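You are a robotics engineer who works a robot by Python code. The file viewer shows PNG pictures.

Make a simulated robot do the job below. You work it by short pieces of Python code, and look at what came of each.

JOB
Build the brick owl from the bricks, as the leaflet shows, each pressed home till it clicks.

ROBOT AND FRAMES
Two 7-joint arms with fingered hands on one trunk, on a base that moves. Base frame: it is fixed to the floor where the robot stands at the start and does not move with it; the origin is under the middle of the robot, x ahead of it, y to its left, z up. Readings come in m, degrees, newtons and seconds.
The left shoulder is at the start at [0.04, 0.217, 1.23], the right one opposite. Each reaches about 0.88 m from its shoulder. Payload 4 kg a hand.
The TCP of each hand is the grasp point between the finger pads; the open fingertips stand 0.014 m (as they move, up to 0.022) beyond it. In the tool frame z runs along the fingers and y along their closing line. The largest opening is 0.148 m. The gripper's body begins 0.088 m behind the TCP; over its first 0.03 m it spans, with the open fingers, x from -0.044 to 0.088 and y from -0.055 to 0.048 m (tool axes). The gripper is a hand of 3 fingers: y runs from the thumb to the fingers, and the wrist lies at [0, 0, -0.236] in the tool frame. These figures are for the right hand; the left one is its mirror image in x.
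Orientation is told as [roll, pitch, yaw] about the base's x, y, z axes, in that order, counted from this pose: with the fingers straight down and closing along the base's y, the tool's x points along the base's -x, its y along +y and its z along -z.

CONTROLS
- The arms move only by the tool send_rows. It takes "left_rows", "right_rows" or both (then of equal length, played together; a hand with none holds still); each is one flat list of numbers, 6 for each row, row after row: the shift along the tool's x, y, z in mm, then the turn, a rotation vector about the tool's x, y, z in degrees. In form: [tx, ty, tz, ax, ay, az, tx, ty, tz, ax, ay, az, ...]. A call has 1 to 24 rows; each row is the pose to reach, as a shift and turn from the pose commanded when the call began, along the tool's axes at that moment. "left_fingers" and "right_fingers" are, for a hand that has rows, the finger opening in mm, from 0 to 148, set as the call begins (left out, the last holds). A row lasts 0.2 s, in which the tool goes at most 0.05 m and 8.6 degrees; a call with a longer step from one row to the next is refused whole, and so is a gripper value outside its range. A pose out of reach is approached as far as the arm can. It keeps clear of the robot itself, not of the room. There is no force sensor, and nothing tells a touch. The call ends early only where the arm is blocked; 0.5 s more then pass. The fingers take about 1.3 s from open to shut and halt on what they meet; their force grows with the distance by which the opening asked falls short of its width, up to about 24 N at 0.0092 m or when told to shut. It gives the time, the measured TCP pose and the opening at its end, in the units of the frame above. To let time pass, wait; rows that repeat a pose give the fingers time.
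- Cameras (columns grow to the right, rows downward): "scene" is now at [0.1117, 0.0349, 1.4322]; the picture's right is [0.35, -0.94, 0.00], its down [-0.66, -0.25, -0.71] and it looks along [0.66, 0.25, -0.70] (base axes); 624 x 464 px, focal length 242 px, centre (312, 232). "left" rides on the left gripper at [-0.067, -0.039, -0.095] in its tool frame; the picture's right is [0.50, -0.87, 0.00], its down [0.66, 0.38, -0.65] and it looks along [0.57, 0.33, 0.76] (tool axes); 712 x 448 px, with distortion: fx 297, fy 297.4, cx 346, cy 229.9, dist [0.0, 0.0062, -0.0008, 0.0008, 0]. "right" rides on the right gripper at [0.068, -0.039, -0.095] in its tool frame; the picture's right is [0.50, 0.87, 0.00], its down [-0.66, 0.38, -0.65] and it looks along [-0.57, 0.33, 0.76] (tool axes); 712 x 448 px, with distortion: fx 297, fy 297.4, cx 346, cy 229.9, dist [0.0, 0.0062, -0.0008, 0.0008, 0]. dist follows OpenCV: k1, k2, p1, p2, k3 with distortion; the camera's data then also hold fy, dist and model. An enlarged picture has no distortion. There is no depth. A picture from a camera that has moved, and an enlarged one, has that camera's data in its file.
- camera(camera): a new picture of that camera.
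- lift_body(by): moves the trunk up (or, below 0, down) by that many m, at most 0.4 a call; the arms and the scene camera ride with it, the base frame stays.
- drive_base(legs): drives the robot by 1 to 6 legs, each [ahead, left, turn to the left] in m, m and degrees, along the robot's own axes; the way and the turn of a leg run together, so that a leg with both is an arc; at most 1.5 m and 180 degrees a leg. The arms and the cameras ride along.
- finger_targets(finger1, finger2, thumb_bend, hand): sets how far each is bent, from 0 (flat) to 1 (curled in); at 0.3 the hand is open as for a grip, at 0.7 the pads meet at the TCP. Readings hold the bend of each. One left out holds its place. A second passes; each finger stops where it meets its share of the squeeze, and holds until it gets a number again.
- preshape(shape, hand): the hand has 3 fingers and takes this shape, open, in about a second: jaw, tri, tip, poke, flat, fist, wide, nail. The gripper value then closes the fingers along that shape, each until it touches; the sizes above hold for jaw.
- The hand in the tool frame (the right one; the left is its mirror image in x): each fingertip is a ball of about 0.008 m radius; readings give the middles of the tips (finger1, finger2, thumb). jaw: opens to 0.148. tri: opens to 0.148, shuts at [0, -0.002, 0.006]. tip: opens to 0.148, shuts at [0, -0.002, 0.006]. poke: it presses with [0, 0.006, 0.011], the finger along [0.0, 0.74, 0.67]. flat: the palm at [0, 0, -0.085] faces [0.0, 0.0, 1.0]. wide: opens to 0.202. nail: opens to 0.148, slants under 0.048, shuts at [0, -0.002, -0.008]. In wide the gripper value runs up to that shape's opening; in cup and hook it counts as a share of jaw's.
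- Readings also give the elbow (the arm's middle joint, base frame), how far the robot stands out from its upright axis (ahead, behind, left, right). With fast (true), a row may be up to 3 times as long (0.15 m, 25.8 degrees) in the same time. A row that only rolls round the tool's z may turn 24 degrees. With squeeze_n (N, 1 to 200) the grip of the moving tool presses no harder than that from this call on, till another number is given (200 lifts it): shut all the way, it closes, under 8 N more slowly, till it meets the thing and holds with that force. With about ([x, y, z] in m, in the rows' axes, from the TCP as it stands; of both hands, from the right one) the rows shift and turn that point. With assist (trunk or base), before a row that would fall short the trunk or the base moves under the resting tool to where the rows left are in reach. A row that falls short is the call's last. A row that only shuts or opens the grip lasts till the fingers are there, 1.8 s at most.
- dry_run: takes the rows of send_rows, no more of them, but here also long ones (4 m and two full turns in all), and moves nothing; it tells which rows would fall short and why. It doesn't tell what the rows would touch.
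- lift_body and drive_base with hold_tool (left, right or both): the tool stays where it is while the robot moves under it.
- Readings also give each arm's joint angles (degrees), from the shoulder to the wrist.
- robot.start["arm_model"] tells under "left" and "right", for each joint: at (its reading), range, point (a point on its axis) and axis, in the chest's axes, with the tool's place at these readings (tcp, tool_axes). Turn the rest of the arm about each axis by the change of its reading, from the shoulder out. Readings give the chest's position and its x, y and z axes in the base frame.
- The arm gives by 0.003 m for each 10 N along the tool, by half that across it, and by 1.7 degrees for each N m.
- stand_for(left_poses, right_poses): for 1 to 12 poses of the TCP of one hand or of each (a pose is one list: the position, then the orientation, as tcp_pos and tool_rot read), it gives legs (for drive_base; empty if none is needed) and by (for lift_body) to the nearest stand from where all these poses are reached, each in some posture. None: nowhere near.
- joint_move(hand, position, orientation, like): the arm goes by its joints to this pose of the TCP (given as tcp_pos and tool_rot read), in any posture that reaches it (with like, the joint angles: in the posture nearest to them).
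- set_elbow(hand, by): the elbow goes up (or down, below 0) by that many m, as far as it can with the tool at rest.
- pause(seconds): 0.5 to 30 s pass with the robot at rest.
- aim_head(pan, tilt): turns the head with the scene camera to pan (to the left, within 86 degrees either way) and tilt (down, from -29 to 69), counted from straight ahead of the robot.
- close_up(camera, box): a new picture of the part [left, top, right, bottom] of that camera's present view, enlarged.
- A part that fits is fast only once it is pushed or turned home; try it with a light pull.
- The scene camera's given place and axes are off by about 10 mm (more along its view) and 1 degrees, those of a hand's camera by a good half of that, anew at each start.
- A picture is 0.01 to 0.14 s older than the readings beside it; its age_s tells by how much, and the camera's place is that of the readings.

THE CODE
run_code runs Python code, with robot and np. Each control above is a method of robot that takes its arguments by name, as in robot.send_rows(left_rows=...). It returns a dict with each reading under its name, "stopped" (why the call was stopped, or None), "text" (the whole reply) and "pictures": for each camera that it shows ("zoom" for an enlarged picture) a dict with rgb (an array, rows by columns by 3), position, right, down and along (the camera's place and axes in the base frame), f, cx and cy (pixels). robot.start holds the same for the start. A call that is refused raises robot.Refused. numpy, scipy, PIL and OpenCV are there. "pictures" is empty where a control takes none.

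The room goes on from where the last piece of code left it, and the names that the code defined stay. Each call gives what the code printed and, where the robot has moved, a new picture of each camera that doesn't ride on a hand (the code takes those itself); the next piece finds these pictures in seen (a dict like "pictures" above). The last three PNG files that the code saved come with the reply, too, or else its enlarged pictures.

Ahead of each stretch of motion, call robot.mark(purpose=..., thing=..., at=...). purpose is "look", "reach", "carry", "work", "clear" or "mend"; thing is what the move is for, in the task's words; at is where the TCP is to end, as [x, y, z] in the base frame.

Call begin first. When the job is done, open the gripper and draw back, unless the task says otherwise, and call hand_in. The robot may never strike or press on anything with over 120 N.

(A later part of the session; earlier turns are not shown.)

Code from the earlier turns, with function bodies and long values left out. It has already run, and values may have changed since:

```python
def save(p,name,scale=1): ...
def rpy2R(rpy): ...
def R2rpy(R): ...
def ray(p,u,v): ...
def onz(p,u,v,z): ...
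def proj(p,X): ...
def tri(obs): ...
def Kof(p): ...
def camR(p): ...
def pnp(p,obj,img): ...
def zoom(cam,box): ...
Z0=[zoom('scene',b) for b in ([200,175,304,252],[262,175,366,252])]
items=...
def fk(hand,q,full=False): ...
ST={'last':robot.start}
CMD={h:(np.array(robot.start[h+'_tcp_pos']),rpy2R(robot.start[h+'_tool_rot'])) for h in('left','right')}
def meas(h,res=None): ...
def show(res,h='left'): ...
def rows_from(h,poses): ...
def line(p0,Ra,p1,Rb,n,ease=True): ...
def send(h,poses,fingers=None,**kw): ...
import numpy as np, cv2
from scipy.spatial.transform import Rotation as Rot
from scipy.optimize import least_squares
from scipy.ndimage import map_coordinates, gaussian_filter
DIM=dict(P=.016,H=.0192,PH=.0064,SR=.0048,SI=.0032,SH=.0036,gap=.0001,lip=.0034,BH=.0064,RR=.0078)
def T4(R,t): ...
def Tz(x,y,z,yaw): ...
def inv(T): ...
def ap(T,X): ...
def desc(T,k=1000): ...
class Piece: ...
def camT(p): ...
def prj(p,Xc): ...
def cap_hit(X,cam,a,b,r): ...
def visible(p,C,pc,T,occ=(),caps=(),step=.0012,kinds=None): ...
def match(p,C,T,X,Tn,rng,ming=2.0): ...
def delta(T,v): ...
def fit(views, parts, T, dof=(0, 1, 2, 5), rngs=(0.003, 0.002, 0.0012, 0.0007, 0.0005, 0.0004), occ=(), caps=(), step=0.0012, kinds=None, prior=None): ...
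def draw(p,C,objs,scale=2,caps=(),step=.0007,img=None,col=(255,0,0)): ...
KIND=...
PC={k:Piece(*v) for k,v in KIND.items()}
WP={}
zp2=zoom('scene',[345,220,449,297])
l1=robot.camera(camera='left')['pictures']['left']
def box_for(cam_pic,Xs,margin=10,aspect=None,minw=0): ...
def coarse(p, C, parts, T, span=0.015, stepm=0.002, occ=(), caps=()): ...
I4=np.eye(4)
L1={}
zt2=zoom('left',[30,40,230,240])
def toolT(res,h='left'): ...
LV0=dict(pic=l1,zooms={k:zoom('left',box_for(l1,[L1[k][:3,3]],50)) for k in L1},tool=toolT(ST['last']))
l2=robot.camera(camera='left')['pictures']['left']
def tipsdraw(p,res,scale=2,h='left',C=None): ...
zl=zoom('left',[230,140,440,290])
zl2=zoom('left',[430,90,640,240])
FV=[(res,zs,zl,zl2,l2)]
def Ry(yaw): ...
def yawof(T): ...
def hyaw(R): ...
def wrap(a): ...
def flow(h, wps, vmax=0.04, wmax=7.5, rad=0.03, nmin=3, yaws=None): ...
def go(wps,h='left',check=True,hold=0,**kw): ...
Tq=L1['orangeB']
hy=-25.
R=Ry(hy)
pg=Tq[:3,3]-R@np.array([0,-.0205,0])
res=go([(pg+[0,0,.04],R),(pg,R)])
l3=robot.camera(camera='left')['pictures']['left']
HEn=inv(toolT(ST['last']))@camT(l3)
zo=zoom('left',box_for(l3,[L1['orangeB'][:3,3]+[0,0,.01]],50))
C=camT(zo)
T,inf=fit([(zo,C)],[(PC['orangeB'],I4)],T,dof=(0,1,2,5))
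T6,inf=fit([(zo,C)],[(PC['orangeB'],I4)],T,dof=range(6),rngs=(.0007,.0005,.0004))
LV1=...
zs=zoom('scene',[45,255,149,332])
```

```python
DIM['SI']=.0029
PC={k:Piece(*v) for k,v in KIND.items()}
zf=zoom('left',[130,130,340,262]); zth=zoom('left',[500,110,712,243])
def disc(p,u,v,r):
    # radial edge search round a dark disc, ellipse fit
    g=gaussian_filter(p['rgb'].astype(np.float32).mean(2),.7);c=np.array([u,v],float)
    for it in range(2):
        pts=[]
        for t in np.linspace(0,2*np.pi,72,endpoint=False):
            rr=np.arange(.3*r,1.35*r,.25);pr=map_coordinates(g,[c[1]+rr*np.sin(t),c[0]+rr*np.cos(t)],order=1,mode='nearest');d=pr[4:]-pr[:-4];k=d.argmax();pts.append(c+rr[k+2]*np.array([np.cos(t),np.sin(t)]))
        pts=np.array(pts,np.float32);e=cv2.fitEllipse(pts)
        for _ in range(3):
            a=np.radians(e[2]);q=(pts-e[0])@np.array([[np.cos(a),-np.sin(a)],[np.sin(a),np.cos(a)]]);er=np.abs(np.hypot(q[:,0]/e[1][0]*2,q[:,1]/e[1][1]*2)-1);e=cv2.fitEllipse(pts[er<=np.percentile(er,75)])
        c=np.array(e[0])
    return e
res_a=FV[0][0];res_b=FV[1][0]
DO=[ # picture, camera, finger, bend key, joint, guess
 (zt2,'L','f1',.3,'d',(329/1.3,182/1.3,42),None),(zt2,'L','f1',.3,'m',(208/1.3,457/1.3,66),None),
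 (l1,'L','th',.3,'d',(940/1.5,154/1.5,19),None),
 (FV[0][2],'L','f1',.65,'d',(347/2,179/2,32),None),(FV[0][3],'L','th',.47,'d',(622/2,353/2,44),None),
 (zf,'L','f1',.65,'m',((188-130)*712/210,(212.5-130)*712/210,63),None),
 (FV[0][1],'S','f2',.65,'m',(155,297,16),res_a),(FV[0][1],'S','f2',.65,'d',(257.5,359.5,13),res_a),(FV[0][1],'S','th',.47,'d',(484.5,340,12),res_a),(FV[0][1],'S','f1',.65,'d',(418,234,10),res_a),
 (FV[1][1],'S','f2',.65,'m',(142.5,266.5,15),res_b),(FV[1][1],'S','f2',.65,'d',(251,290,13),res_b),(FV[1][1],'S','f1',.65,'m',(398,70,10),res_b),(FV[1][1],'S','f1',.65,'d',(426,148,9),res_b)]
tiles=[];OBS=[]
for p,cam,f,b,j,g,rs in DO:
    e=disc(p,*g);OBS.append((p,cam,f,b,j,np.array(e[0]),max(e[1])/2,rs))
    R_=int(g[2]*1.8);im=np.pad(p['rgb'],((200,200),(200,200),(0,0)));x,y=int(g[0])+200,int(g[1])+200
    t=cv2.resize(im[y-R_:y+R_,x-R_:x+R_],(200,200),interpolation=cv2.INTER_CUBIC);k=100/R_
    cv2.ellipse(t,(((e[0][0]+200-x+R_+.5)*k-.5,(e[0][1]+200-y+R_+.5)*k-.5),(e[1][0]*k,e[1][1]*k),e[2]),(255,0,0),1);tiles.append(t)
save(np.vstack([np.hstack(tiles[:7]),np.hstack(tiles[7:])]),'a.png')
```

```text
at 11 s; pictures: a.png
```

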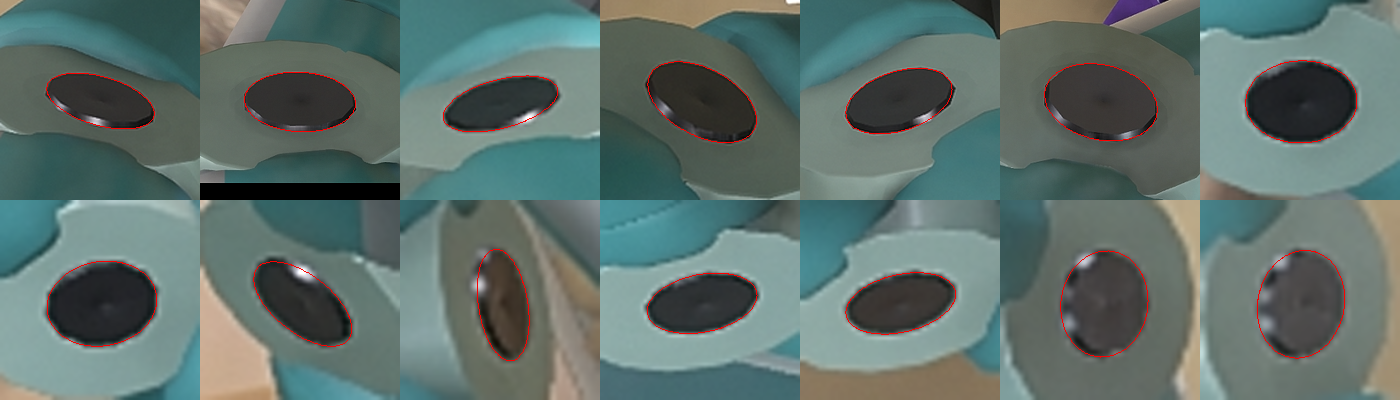

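```python
HE0=T4(Rot.from_euler('xyz',[-40.85,0,-60],degrees=True).as_matrix(),[-.0675,-.039,-.0953])
BO=[] # (camera kind, view id, nominal camera pose, piece, centre of the top in camera axes)
def addobs(cam,vid,p,k,T,span=.006):
    C=camT(p);T=coarse(p,C,[(PC[k],I4)],T,span=span)
    far=np.linalg.norm(T[:3,3]-C[:3,3])>.25
    T,inf=fit([(p,C)],[(PC[k],I4)],T,dof=(0,1,2,5),rngs=(.002,.002,.001,.001,.0006,.0006) if far else (.002,.0012,.0007,.0005,.0004))
    if inf['inl']>.55: BO.append((cam,vid,C,k,ap(inv(C),T[:3,3]+[0,0,PC[k].h])))
    return T,inf
for k in WP:
    if k not in('base','orangeA','blk1','blk2'): addobs('S',0,Z0[items[k][0]],k,WP[k],.001)
addobs('S',0,zp2,'base',Tz(*WP['base'][:3,3],-82.3),.001)
s2=seen['scene'];S2={}
for k in WP:
    if k in('orangeB','purpA','blk1','blk2'): continue
    p=zoom('scene',box_for(s2,[WP[k][:3,3]],30));T0=Tz(*(WP[k][:3,3]+[-.004,-.001,0]),yawof(WP[k]))
    S2[k],inf=addobs('S',1,p,k,T0,.006 if k!='orangeA' else .012);print(k,desc(S2[k]),inf['inl'])
for k in L1:
    if k!='orangeA': addobs('L',2,LV0['zooms'][k],k,L1[k],.001)
for k in('orangeB','b14'): T,inf=addobs('L',3,LV1['zooms'][k],k,L1[k],.005);print(k,desc(T),inf)
names=sorted(set(b[3] for b in BO))
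FD={'f1':np.array([-np.sqrt(3)/2,.5,0]),'f2':np.array([np.sqrt(3)/2,.5,0]),'th':np.array([0,-1.,0])}
JK=[(.3,'d'),(.3,'m'),(.65,'d'),(.65,'m'),(.47,'d')]
def v2T(v): return T4(Rot.from_rotvec(np.radians(v[3:6])).as_matrix(),np.array(v[:3])*1e-3)
def unpack(x):
    return dict(L=v2T(x[:6]),S=v2T(x[6:12]),J=x[12:22].reshape(5,2),w={'d':x[22],'m':x[23]},L3=x[24],L2=x[25],zm=x[26],zt=x[27],V=x[28:52].reshape(4,6),B=x[52:].reshape(-1,2))
def resid(x,verbose=False):
    u=unpack(x);r=[x[:3]/3.5,x[3:6]/.4,x[6:9]/[6,6,10],x[9:12]/.7,(u['V']/[.5,.5,.5,.08,.08,.08]).ravel(),[(u['zm']-u['zt']-5)/1.5]]
    for cam,vid,C,k,Xc in BO:
        X=np.r_[u['B'][names.index(k)],(u['zt'] if k=='base' else u['zm'])]*1e-3+[0,0,PC[k].h]
        Y=ap(inv(C@u[cam]@v2T(u['V'][vid])),X);d=np.linalg.norm(Xc);e=Xc/d;df=Y-Xc;al=df@e
        r.append((df-al*e)/(.0005*d));r.append([al/(.006*d)])
    for p,cam,f,b,j,uv,rad,rs in OBS:
        rz=u['J'][JK.index((b,j))];e=FD[f];lat=np.cross([0,0,1],e)
        Ct=HE0@u['L'] if cam=='L' else inv(toolT(rs))@camT(p)@u['S']
        X=(e*rz[0]+[0,0,rz[1]]+lat*np.sign(lat@Ct[:3,3])*u['w'][j])*1e-3;Xc=ap(inv(Ct),[X])
        er=(prj(p,Xc)[0]-uv)/p['f']*Xc[0,2]*1e3;r.append(er/(.25 if cam=='L' else .7))
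        if verbose: print(cam,f,b,j,er,'radius',rad/p['f']*Xc[0,2]*1e3)
    for i,b in((0,.3),(2,.65),(4,.47)): r.append([(np.hypot(u['J'][i,0]-(82-185*(b-.3)),u['J'][i,1]-6)-u['L3'])/.3])
    for i in(0,2): r.append([(np.linalg.norm(u['J'][i]-u['J'][i+1])-u['L2'])/.2])
    return np.concatenate(r)
x0=np.r_[np.zeros(12),[82,-10,75,-38,31,-3,47,-28,58,-8],10,11,15,30,866,861,np.zeros(24),np.concatenate([WP[k][:2,3]*1e3 for k in names])]
sol=least_squares(resid,x0,loss='soft_l1');u=unpack(sol.x);sd=np.sqrt(np.diag(np.linalg.inv(sol.jac.T@sol.jac)))
resid(sol.x,True);print(sol.cost,len(sol.fun));print('left',sol.x[:6],sd[:6]);print('scene',sol.x[6:12],sd[6:12]);print(u['J'],u['w'],u['L3'],u['L2'],'mat',u['zm'],sd[26],'table',u['zt']);print(u['V'])
print(desc(HE0@u['L']));print({k:np.round(b,1) for k,b in zip(names,u['B'])})
```

```text
purpB xyz [797.15 385.55 861.4 ] rpy [  0.     0.   -70.76] 0.81
tileA xyz [771.57 508.86 846.24] rpy [  0.     0.   -80.37] 0.79
tileB xyz [669.4  121.18 859.44] rpy [  0.     0.   -87.85] 0.96
whiteA xyz [715.55 378.33 865.19] rpy [  0.     0.   -50.08] 0.8
whiteB xyz [644.67 355.44 866.09] rpy [  0.    0.  -48.5] 0.8
b14 xyz [543.39 398.55 863.39] rpy [ 0.    0.   -3.57] 0.82
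b23A xyz [552.98 330.12 864.48] rpy [   0.     0.  -107.7] 0.87
b23B xyz [854.06 326.64 862.3 ] rpy [ 0.    0.   13.15] 0.87
p34 xyz [909.43 222.63 862.83] rpy [   0.    0. -125.] 0.8
p22 xyz [828.52 257.39 859.95] rpy [  0.     0.   -97.05] 0.81
b24 xyz [672.22 276.49 864.06] rpy [ 0.    0.   43.06] 0.88
orangeA xyz [522.08 514.54 875.64] rpy [  0.     0.   -23.82] 0.35
slopeA xyz [788.02 453.23 862.33] rpy [ 0.    0.   52.05] 0.78
slopeB xyz [810.01 170.58 863.36] rpy [  0.     0.   156.63] 0.74
slopeC xyz [759.38 146.47 863.08] rpy [   0.      0.   -132.51] 0.77
slopeD xyz [594.2  222.35 863.98] rpy [ 0.    0.   67.69] 0.77
base xyz [619.25 -40.85 860.02] rpy [  0.     0.   -82.15] 0.81
orangeB xyz [564.26 467.9  871.14] rpy [  0.     0.   -24.78] {'n': 394, 'inl': 0.82, 'med': 0.082, 'sd': array([0.03, 0.02, 0.11, 0.66])}
b14 xyz [532.73 397.4  871.44] rpy [ 0.    0.   -3.03] {'n': 380, 'inl': 0.61, 'med': 0.138, 'sd': array([0.08, 0.02, 0.13, 0.48])}
L f1 0.3 d [-0.0293 -0.1321] radius 4.545987422120935
L f1 0.3 m [ 0.0089 -0.0652] radius 5.16234439498526
L th 0.3 d [-0.0385  0.1319] radius 4.920954603043491
L f1 0.65 d [ 0.0623 -0.0307] radius 3.5145585424429653
L th 0.47 d [0.005  0.0703] radius 3.9703897122223943
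L f1 0.65 m [0.0023 0.0449] radius 4.191602578320537
S f2 0.65 m [-0.1464  0.1536] radius 4.370574959899479
S f2 0.65 d [0.2209 0.0685] radius 3.8026892225447892
S th 0.47 d [ 0.4193 -0.1637] radius 3.604643065375602
S f1 0.65 d [-0.0418 -0.3278] radius 3.3496389988641906
S f2 0.65 m [-0.0406  0.1589] radius 5.13528440998824
S f2 0.65 d [0.0458 0.2778] radius 4.638767018515205
S f1 0.65 m [-0.2827 -0.1071] radius 3.6715821891637375
S f1 0.65 d [ 0.1481 -0.2132] radius 3.397540650010915
23.826201374900553 250
left [-3.2688  3.9012  5.1975 -0.4711 -0.0877 -0.1666] [0.4682 1.3135 1.7082 0.1546 0.1774 0.1279]
scene [ -3.179    8.1229 -10.8612   0.4858  -0.5777  -0.0454] [1.0483 1.7878 1.8658 0.1194 0.1088 0.0864]
[[ 79.904  -18.5834]
 [ 68.3787 -50.6995]
 [ 34.4595 -11.5358]
 [ 48.5642 -42.5405]
 [ 55.2002 -18.1027]] {'d': np.float64(7.859517370829467), 'm': np.float64(7.9666899387370105)} 24.595946744970654 34.09184950966723 mat 870.4479709680795 2.1532267419481874 table 864.7314785149699
[[-0.2577  0.2265 -0.2963 -0.0418 -0.0687 -0.0028]
 [ 0.0706 -0.1066  0.277   0.0285  0.0358  0.0034]
 [ 0.4144 -0.1152 -0.4308  0.0091  0.0531 -0.025 ]
 [-0.6946  0.0931  0.2488 -0.0161 -0.0344 -0.0187]]
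xyz [-63.63 -32.99 -93.92] rpy [-41.32  -0.18 -60.07]
{'b14': array([532.3, 406.5]), 'b23A': array([542.8, 338.8]), 'b23B': array([844.3, 337.8]), 'b24': array([662.7, 286.2]), 'base': array([611.5, -31.5]), 'orangeB': array([563.5, 476.8]), 'p22': array([816.5, 267.1]), 'p34': array([901. , 234.3]), 'purpA': array([621.1, 561.5]), 'purpB': array([785.8, 395.6]), 'slopeA': array([777.4, 464.1]), 'slopeB': array([801.2, 181.2]), 'slopeC': array([750. , 156.5]), 'slopeD': array([584.3, 230.8]), 'tileA': array([747.3, 506.4]), 'tileB': array([657.3, 129.9]), 'whiteA': array([706.9, 389.8]), 'whiteB': array([636. , 366.4])}
at 11 s; pictures: 085_zoom.png, 086_zoom.png, 087_zoom.png
```

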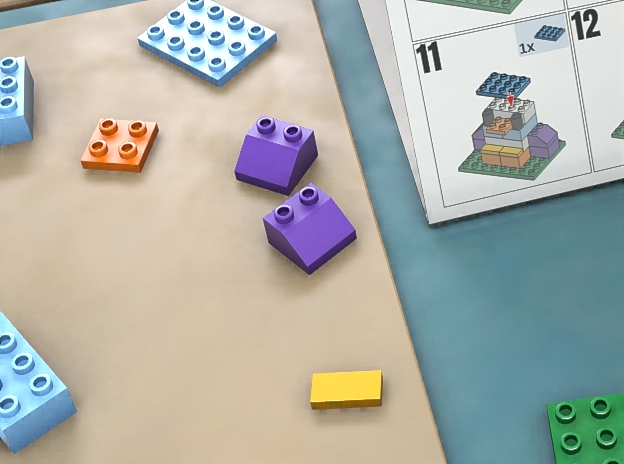

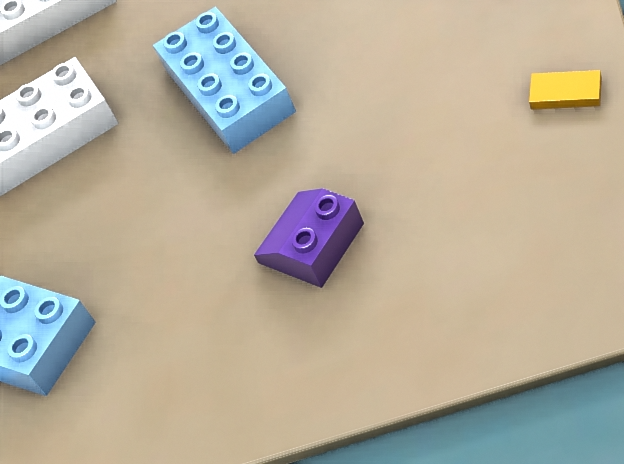

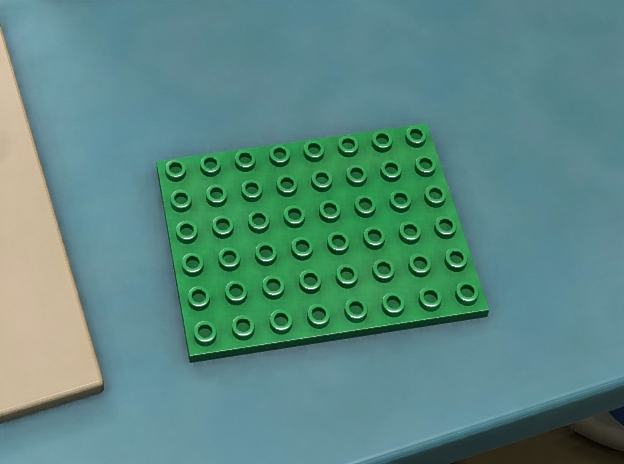

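```python
DL=u['L'].copy();DS=u['S'].copy();ZM=.8700;ZTB=.8647
for k,b in zip(names,u['B']): WP[k]=Tz(b[0]/1e3,b[1]/1e3,ZTB if k=='base' else ZM,yawof(WP[k]))
for k,uvp in(('blk1',0),('blk2',0)):
    p=Z0[0];C0=camT(p);Xc=ap(inv(C0),WP[k][:3,3]);C=C0@DS;d=C[:3,:3]@Xc;X=C[:3,3]+d*(ZM-C[2,3])/d[2];WP[k]=Tz(*X,0)
def CL(p): return camT(p)@DL
def CS(p): return camT(p)@DS
def toolP(p): return camT(p)@inv(HE0)
def bend_r(b): return (82-185*(b-.3))*1e-3
def r_bend(r): return .3+(82-r*1e3)/185
def fcaps(Tt,bends):
    out=[]
    for f,b in zip(('f1','f2','th'),bends):
        e=FD[f];dj=np.array([np.interp(b,[.3,.47,.65,.7],[79.9,55.2,34.5,26.3]),np.interp(b,[.3,.47,.65,.7],[-18.6,-18.1,-11.5,-10.5])])*1e-3
        mj=np.array([np.interp(b,[.3,.65,.7],[68.4,48.6,45]),np.interp(b,[.3,.65,.7],[-50.7,-42.5,-40])])*1e-3
        P3=[e*r+[0,0,z] for r,z in((bend_r(b),.006),dj,mj,(.034,-.09))];P3=ap(Tt,P3)
        out+=[(P3[0],P3[1],.0105),(P3[1],P3[2],.012),(P3[2],P3[3],.014)]
    return out
def sdist(pc,X):
    d=np.full(len(X),9.)
    if pc.planes is not None:
        q=np.maximum(np.abs(X-[0,0,pc.h/2])-[pc.a,pc.b,pc.h/2],0);d=np.maximum(np.linalg.norm(q,axis=1),(X@pc.planes[:,:3].T-pc.planes[:,3]).max(1))
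    for x,y,r,z0,z1 in pc.cyl:
        d=np.minimum(d,np.hypot(np.maximum(np.hypot(X[:,0]-x,X[:,1]-y)-r,0),np.maximum(np.maximum(z0-X[:,2],X[:,2]-z1),0)))
    return d
def clearance(Tt,bends,skip=(),rtip=.009):
    out={}
    for i,(a,b,r) in enumerate(fcaps(Tt,bends)):
        X=a+(b-a)*np.linspace(0,1,10)[:,None];r=rtip if i%3==0 else r-.001
        for k in WP:
            if k in skip or np.linalg.norm(WP[k][:2,3]-Tt[:2,3])>.2: continue
            out[k]=min(out.get(k,9),(sdist(PC[k],ap(inv(WP[k]),X))-r).min())
    return {k:round(v*1e3,1) for k,v in sorted(out.items(),key=lambda t:t[1]) if v<.015}
def zoomL(Xs,margin=12,minw=0):
    base=ST['lpic'];q=dict(base);C=CL(base);q.update(position=C[:3,3],right=C[:3,0],down=C[:3,1],along=C[:3,2])
    return zoom('left',box_for(q,Xs,margin,minw=minw))
def corners(pc,T): return ap(T,[(x*pc.a,y*pc.b,z) for x in(-1,1) for y in(-1,1) for z in(0,pc.h+.0036)])
def snap():
    r_=robot.camera(camera='left');ST['lpic']=r_['pictures']['left'];return ST['lpic']
def bends(): return ST['last']['left_bend']
def locate(k,T=None,span=.006,dof=(0,1,2,5),pic=None,occ=()):
    T=WP[k] if T is None else T;p=pic or zoomL(corners(PC[k],T),18);C=CL(p);caps=fcaps(toolP(p),bends())
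    if span: T=coarse(p,C,[(PC[k],I4)],T,span=span,caps=caps,occ=occ)
    if PC[k].kind=='round': dof=[d for d in dof if d!=5]
    T,inf=fit([(p,C)],[(PC[k],I4)],T,dof=dof,rngs=(.002,.0012,.0007,.0005,.0004,.0004),caps=caps,occ=occ)
    return T,inf,p
snap()
T,inf,p=locate('orangeB');print(desc(T),inf);WP['orangeB']=T
Ta,inf,pa=locate('orangeA',Tz(.514,.5365,ZM,-22),span=.01,dof=(0,1,5));print(desc(Ta),inf);WP['orangeA']=Ta
save(draw(pa,CL(pa),[(PC['orangeA'],Ta)],caps=fcaps(toolP(pa),bends()),scale=1),'b.png')
Tt=toolP(p);print('tool by camera',desc(Tt),'cmd',CMD['left'][0])
def cmd_for(Tgoal,Tnow,h='left'):
    # commanded pose that brings the real tool from Tnow to Tgoal (shift and yaw)
    return CMD[h][0]+Tgoal[:3,3]-Tnow[:3,3], Rot.from_euler('z',wrap(hyaw(Tgoal[:3,:3])-hyaw(Tnow[:3,:3])),degrees=True).as_matrix()@CMD[h][1]
R=Ry(yawof(T));G=T4(R,T[:3,3]-R@np.array([0,-.0205,.0185]));G[2,3]=ZM+.0185
print(desc(G),clearance(G,bends()))
pc_,Rc_=cmd_for(G,Tt)
res=go([(pc_+[0,0,.03],Rc_),(pc_,Rc_)],vmax=.02);show(res)
snap();T2,inf,p=locate('orangeB',span=.003);print(desc(T2),inf,'in tool',desc(inv(toolP(p))@T2))
zl=zoom('left',[240,140,540,329]);save(tipsdraw(zl,res,C=toolT(res)@HE0@DL),'a.png')
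zs=zoom('scene',[60,270,164,347]); save(tipsdraw(zs,res,C=CS(zs)),'c.png')
```

```text
xyz [562.87 476.23 870.26] rpy [  0.     0.   -24.67] {'n': 394, 'inl': 0.84, 'med': 0.087, 'sd': array([0.03, 0.02, 0.1 , 0.88])}
xyz [515.09 536.66 870.  ] rpy [  0.     0.   -19.15] {'n': 226, 'inl': 0.41, 'med': 0.164, 'sd': array([0.04, 0.03, 2.88])}
tool by camera xyz [572.69 488.25 950.18] rpy [-179.74   -0.13  155.02] cmd [0.5743 0.4879 0.95  ]
xyz [571.43 494.86 888.5 ] rpy [-180.      0.    155.33] {'orangeB': np.float64(4.2), 'orangeA': np.float64(14.4)}
t 12.2 stopped None | left [0.573, 0.4958, 0.8883] [-0.2, 0.1, -24.9] w 0.0467 bend [0.65, 0.65, 0.47] q [34.1, 109.7, -75.5, 113.5, -103.6, 55.5, -102.0]
xyz [563.05 476.63 871.56] rpy [  0.     0.   -24.55] {'n': 355, 'inl': 0.68, 'med': 0.103, 'sd': array([0.03, 0.02, 0.06, 0.97])} in tool xyz [  0.89 -20.57  17.25] rpy [-179.83    0.14  179.63]
at 12 s; pictures: scene, b.png, a.png, c.png
```

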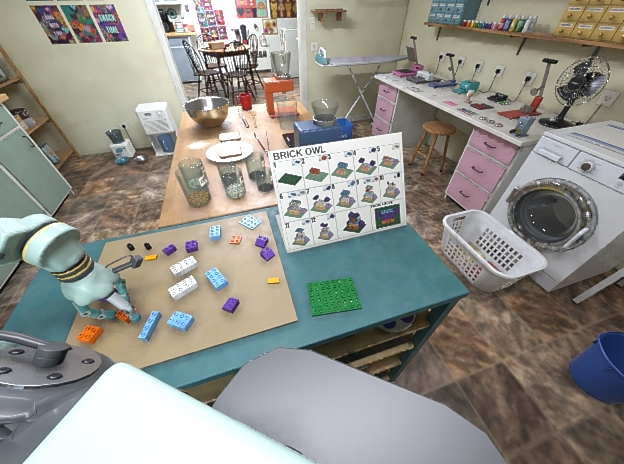

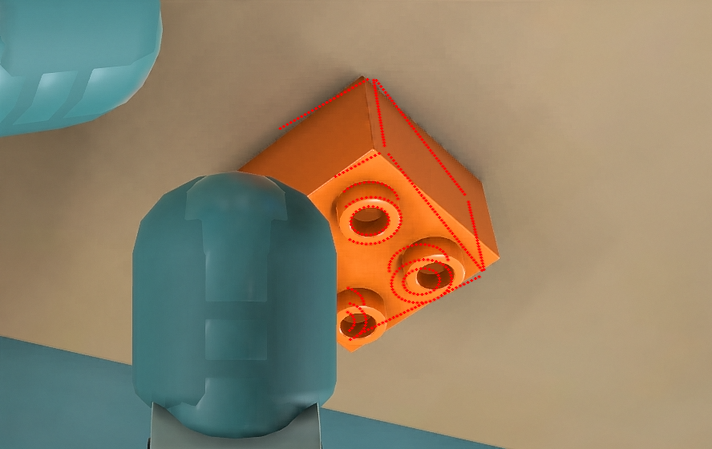

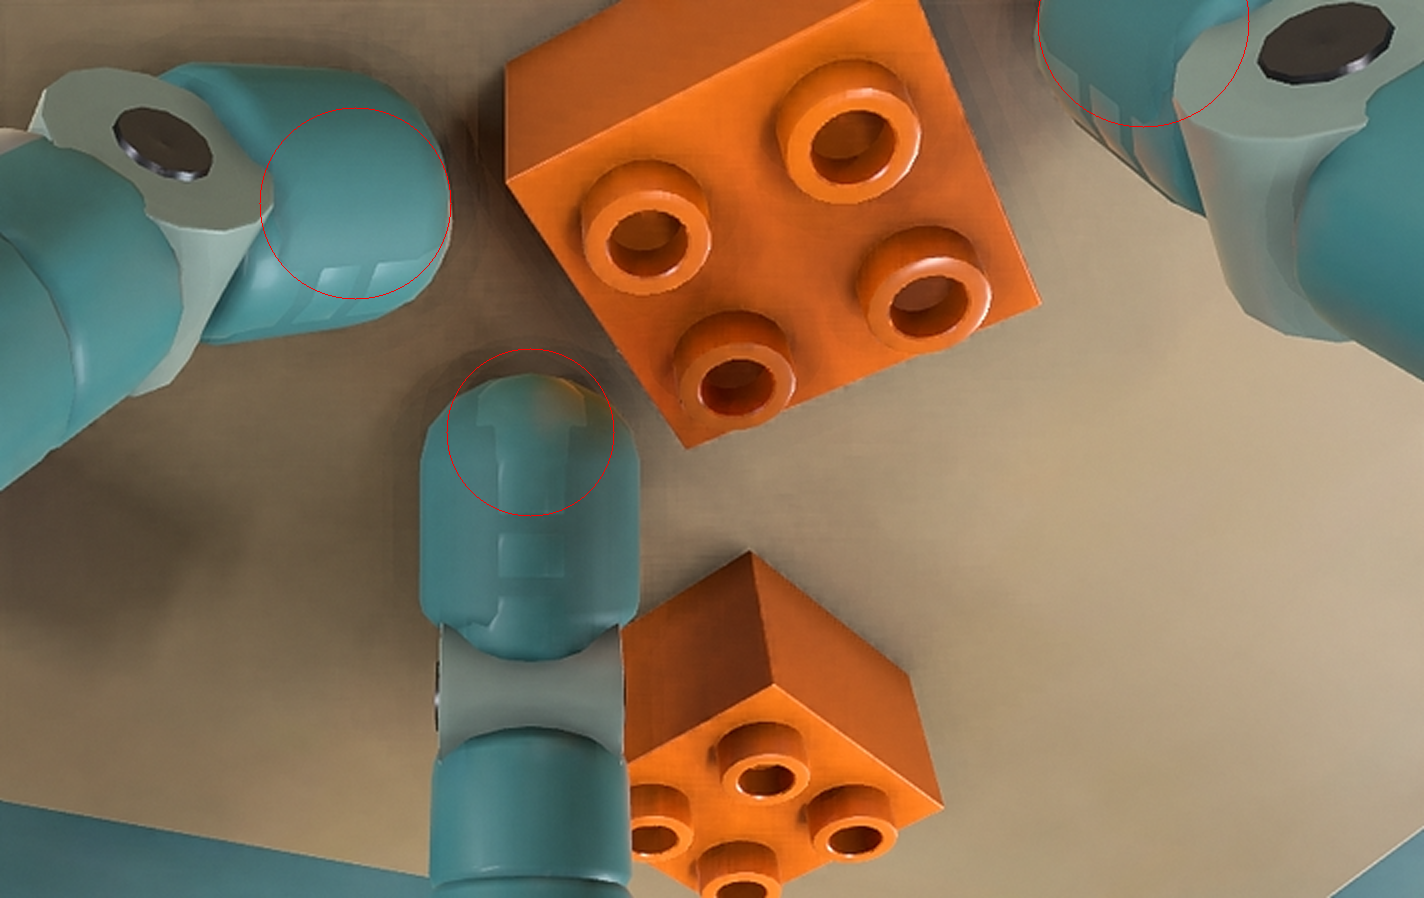

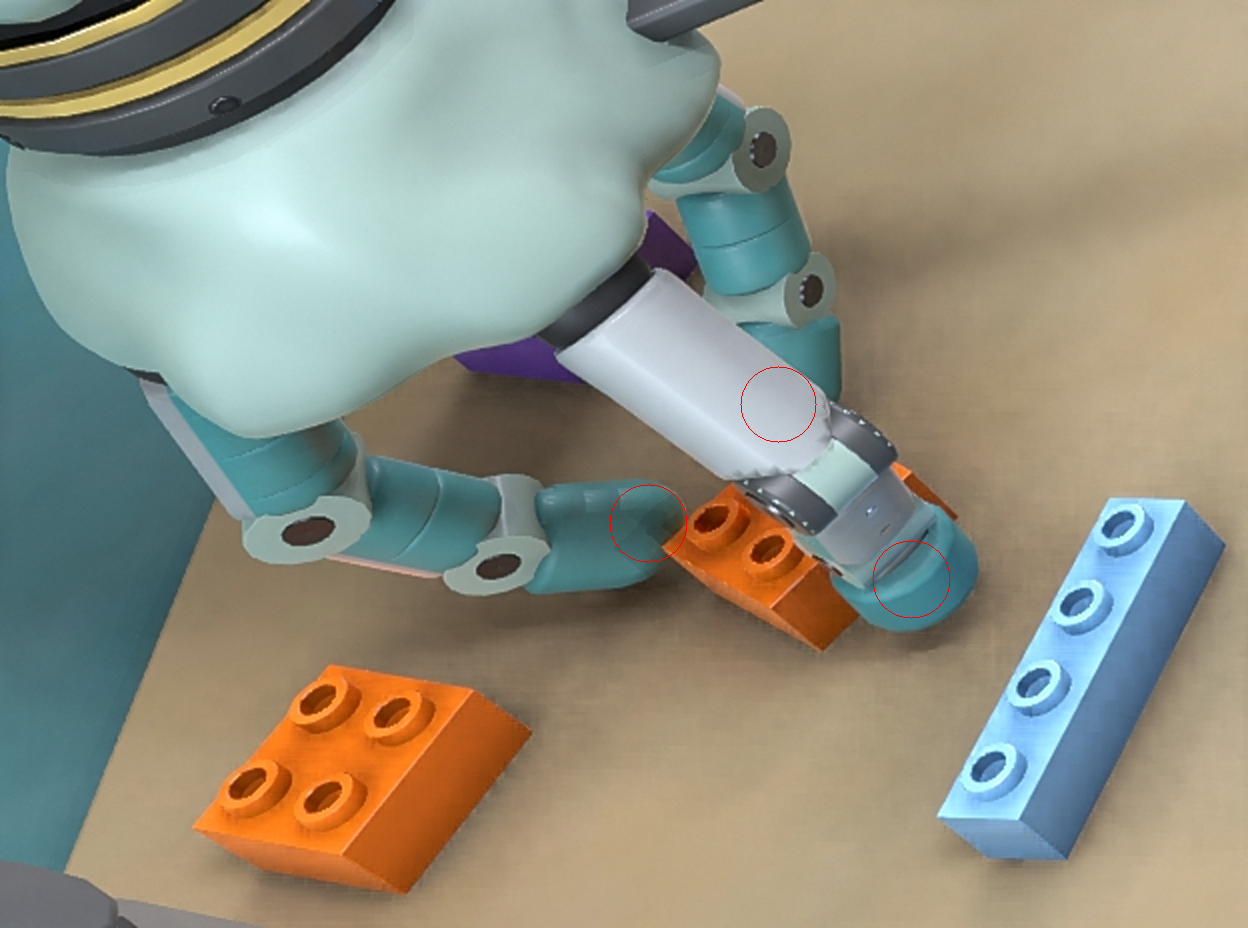

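```python
def ft(f1,f2,th,h='left'):
    res=robot.finger_targets(finger1=float(f1),finger2=float(f2),thumb_bend=float(th),hand=h);ST['last']=res
    print('t',res['clock'],'bend',res[h+'_bend'],'tips',np.round(np.array(res[h+'_fingertips'])*1e3,1).tolist(),'w',res[h+'_gripper_width'],res['stopped'] or '')
    return res
Ta,inf,pa=locate('orangeA',Tz(.514,.5365,ZM,-38),span=.008,dof=(0,1,5));print(desc(Ta),inf);WP['orangeA']=Ta
res=ft(.68,.68,.60);print(res['text'])
snap();T3,inf,p=locate('orangeB',T2,span=.004,dof=range(6));print(desc(T3),inf,'in tool',desc(inv(toolP(p))@T3))
zl=zoom('left',[230,90,530,279]);save(draw(zl,CL(zl),[(PC['orangeB'],T3)],img=tipsdraw(zl,res,C=toolT(res)@HE0@DL),step=.001),'a.png')
```

```text
xyz [516.88 539.77 870.  ] rpy [  0.     0.   -37.24] {'n': 229, 'inl': 0.45, 'med': 0.1, 'sd': array([0.03, 0.03, 2.31])}
t 13.5 bend [0.67, 0.67, 0.59] tips [[-10.6, 8.1, 7.6], [10.6, 7.9, 7.8], [0.1, -30.6, 7.5]] w 0.0241 
clock: 13.5
left_tcp_pos: [0.5729, 0.4958, 0.8878]
left_tool_rot: [-0.2, 0.1, -24.9]
left_gripper_width: 0.0241
left_shape: fingers
left_bend: [0.67, 0.67, 0.59]
left_fingertips: [[-0.0106, 0.0081, 0.0076], [0.0106, 0.0079, 0.0078], [0.0001, -0.0306, 0.0075]]
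left_joint angles: [34.1, 109.7, -75.6, 113.5, -103.7, 55.4, -102.0]
left_elbow: [0.3755, 0.5641, 1.3128]
right_tcp_pos: [0.2963, -0.3732, 1.1592]
right_tool_rot: [0.1, 0.1, -41.9]
right_gripper_width: 0.1479
right_shape: jaw
right_bend: [0.3, 0.3, 0.3]
right_fingertips: [[0.0708, 0.041, 0.0051], [-0.0714, 0.0409, 0.0062], [-0.0005, -0.0815, 0.0057]]
right_joint angles: [109.8, 74.4, -70.4, 136.8, -113.5, 144.2, 122.6]
right_elbow: [0.1034, -0.5451, 1.2814]
trunk travel left (down, up): [-0.4, 0.106]
robot x, y, heading: [0.17, 0.0357, -22.0]
stands out: [0.359, 0.276, 0.646, 0.629]
chest position: [0.1721, 0.0322, 1.2287]
chest axes: [[0.9277, -0.3732, -0.002], [0.3732, 0.9277, -0.0006], [0.0021, -0.0002, 1.0]]
head pan, tilt: [20.5, 44.6]
xyz [560.61 470.94 875.2 ] rpy [ -6.08   0.61 -24.92] {'n': 262, 'inl': 0.45, 'med': 0.077, 'sd': array([0.07, 0.11, 0.14, 4.49, 2.74, 2.53])} in tool xyz [  0.97 -28.07  12.1 ] rpy [174.24  -0.48 179.89]
at 14 s; pictures: scene, a.png
```

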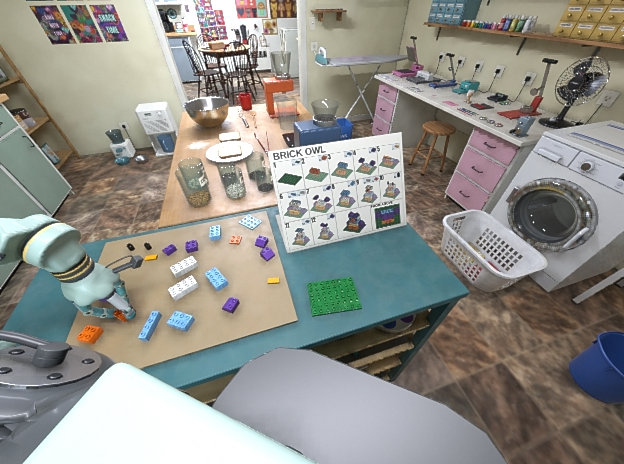

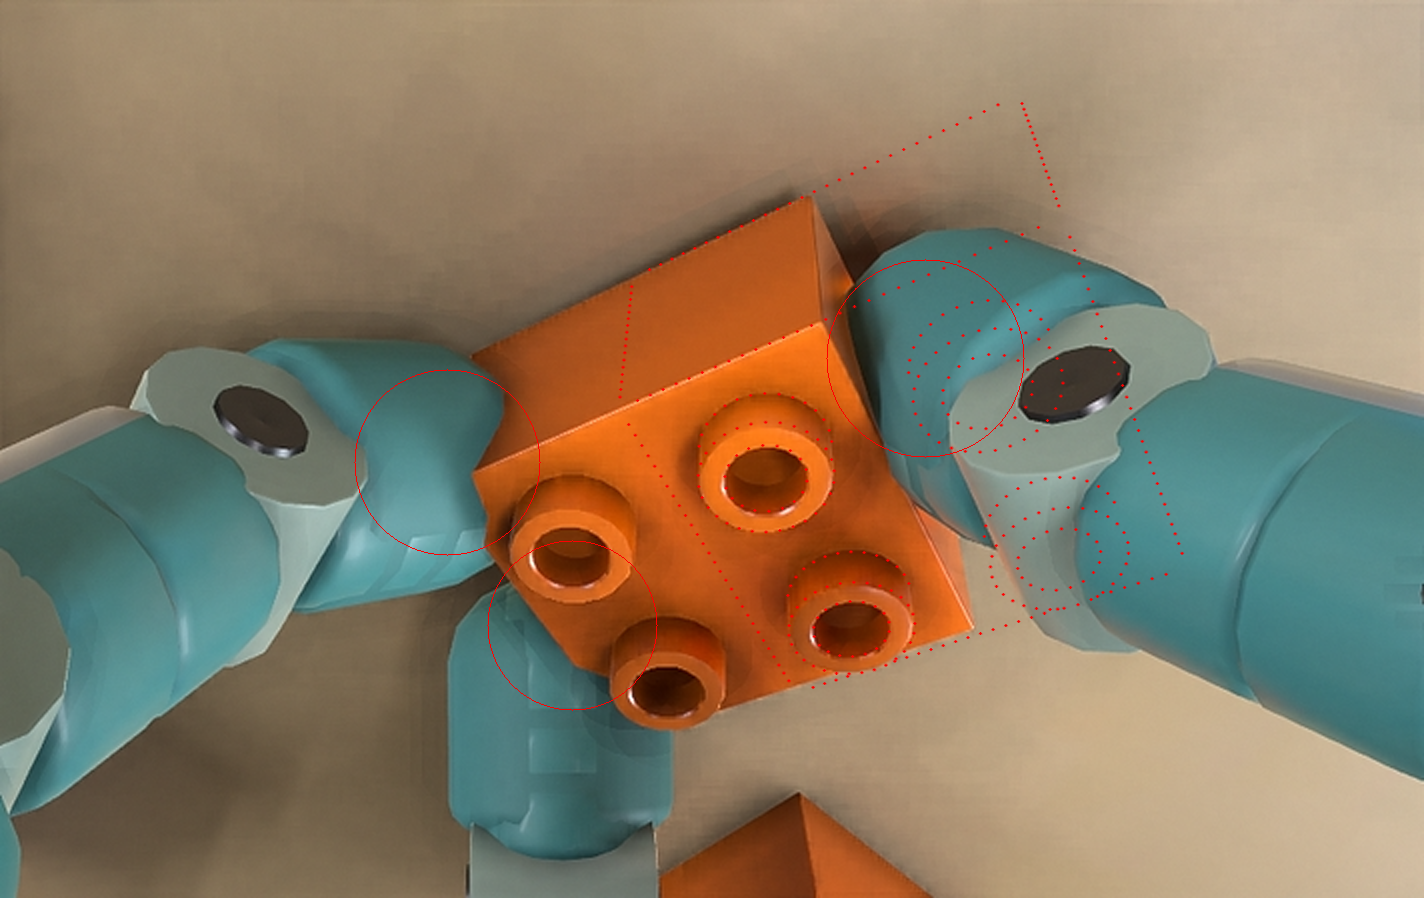

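```python
T3,inf,p=locate('orangeB',T2@Tz(0,.009,0,0),span=.003,dof=range(6));print(desc(T3),inf,'in tool',desc(inv(toolP(p))@T3))
zl=zoom('left',[260,125,480,263]);save(draw(zl,CL(zl),[(PC['orangeB'],T3)],img=tipsdraw(zl,res,C=toolT(res)@HE0@DL),step=.001),'a.png')
zs=zoom('scene',[60,270,164,347]); save(tipsdraw(zs,res,C=CS(zs)),'c.png')
Ta=WP['orangeA']
for y0 in(-37,-42,-47):
    Ta,inf,pa=locate('orangeA',Tz(.5165,.5385,ZM,y0),span=.004,dof=(0,1,2,5));print(desc(Ta),inf)
save(draw(pa,CL(pa),[(PC['orangeA'],Ta)],caps=fcaps(toolP(pa),bends()),scale=1),'b.png')
```

```text
xyz [567.2  485.71 872.96] rpy [ -5.75   0.41 -25.1 ] {'n': 318, 'inl': 0.71, 'med': 0.071, 'sd': array([0.04, 0.04, 0.07, 1.74, 1.47, 1.14])} in tool xyz [  1.24 -11.89  14.25] rpy [ 174.57   -0.28 -179.93]
xyz [519.44 539.38 870.67] rpy [  0.     0.   -37.46] {'n': 224, 'inl': 0.41, 'med': 0.128, 'sd': array([0.24, 0.21, 0.21, 2.32])}
xyz [520.91 539.51 870.71] rpy [  0.    0.  -45.2] {'n': 177, 'inl': 0.54, 'med': 0.116, 'sd': array([0.2 , 0.17, 0.17, 2.86])}
xyz [521.82 538.65 871.42] rpy [  0.     0.   -45.24] {'n': 176, 'inl': 0.45, 'med': 0.141, 'sd': array([0.2 , 0.18, 0.17, 3.61])}
at 14 s; pictures: a.png, c.png, b.png
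```

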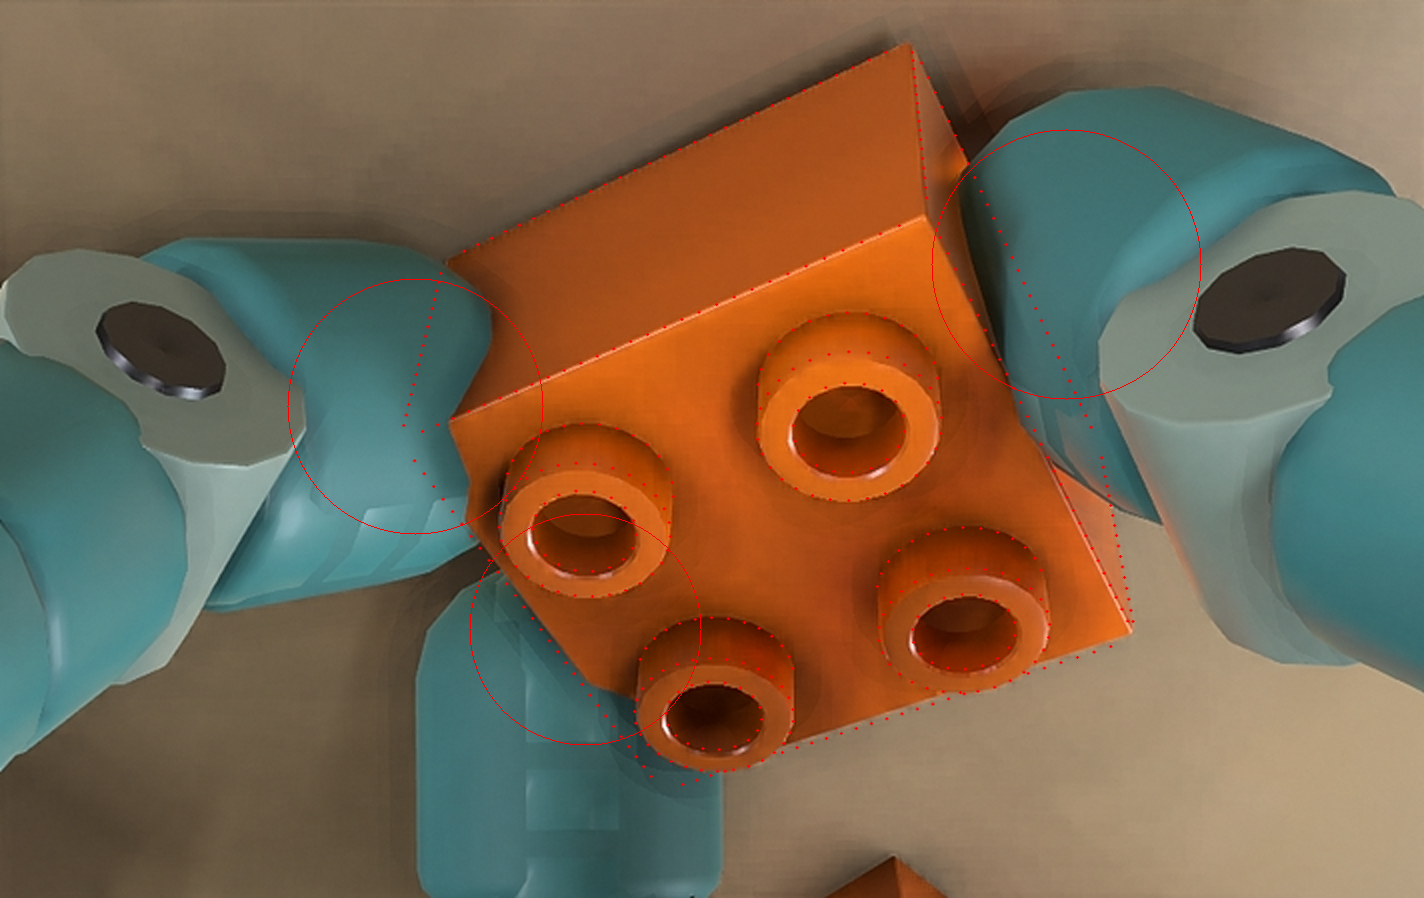

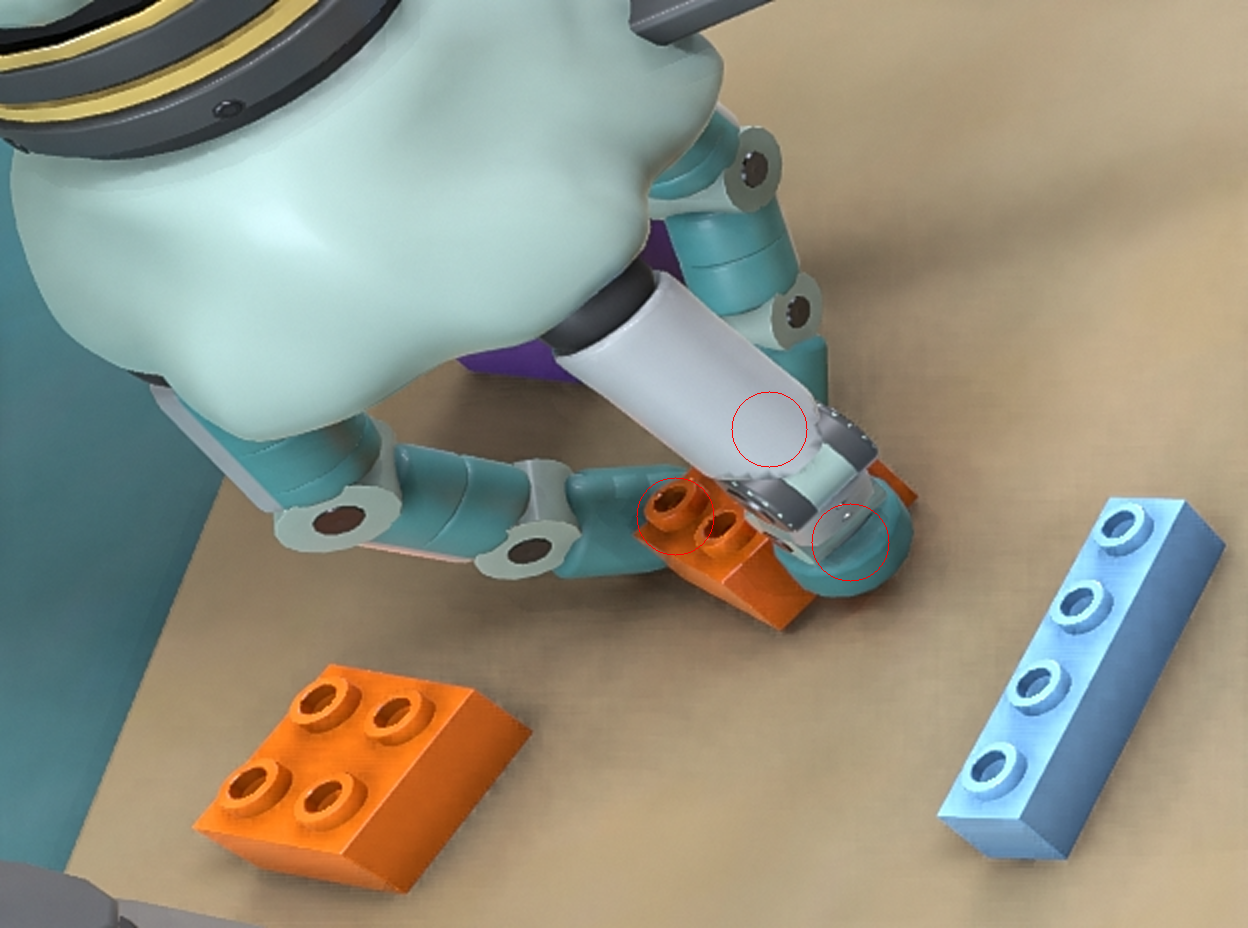

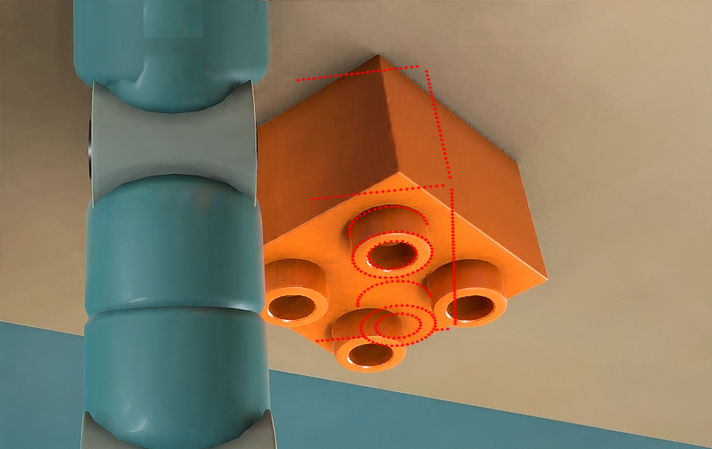

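```python
print('before',desc(toolP(p)))
robot.mark(purpose='mend',thing='orange 2x2 brick',at=[0.573,0.496,0.891])
res=ft(.675,.675,.485)
snap()
best=None
for dy in(0,.003,.006,.009):
    T4_,inf,p=locate('orangeB',T2@Tz(0,dy,0,0),span=.002,dof=(0,1,2,5))
    if best is None or inf['inl']>best[1]['inl']: best=(T4_,inf,p)
T4_,inf,p=best
print(desc(T4_),inf,'in tool',desc(inv(toolP(p))@T4_),'tool',desc(toolP(p)));WP['orangeB']=T4_
zl=zoom('left',[260,115,500,266]);save(draw(zl,CL(zl),[(PC['orangeB'],T4_)],img=tipsdraw(zl,res,C=toolT(res)@HE0@DL),step=.001),'a.png')
for y0 in(-15,-10,-5):
    Ta,inf,pa=locate('orangeA',Tz(.5165,.5385,ZM,y0),span=.006,dof=(0,1,2,5));print(desc(Ta),inf)
    if inf['inl']>.6: WP['orangeA']=Ta
```

```text
before xyz [573.42 496.02 887.14] rpy [-179.69   -0.13  154.97]
t 14.7 bend [0.67, 0.67, 0.48] tips [[-11.6, 5.9, 6.1], [12.5, 6.2, 5.3], [0.7, -48.1, 5.8]] w 0.0411 
xyz [562.03 475.7  870.89] rpy [  0.     0.   -24.87] {'n': 355, 'inl': 0.66, 'med': 0.102, 'sd': array([0.03, 0.02, 0.06, 1.02])} in tool xyz [  1.75 -23.26  16.48] rpy [-179.69    0.12  179.84] tool xyz [573.53 496.11 887.23] rpy [-179.69   -0.12  154.97]
xyz [515.57 536.42 871.52] rpy [  0.     0.   -10.32] {'n': 281, 'inl': 0.69, 'med': 0.128, 'sd': array([0.1 , 0.09, 0.09, 1.17])}
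xyz [515.57 536.42 871.5 ] rpy [  0.     0.   -10.29] {'n': 281, 'inl': 0.69, 'med': 0.136, 'sd': array([0.11, 0.09, 0.09, 1.26])}
xyz [515.59 536.42 871.51] rpy [  0.     0.   -10.31] {'n': 281, 'inl': 0.68, 'med': 0.132, 'sd': array([0.11, 0.09, 0.1 , 1.2 ])}
at 15 s; pictures: scene, a.png
```

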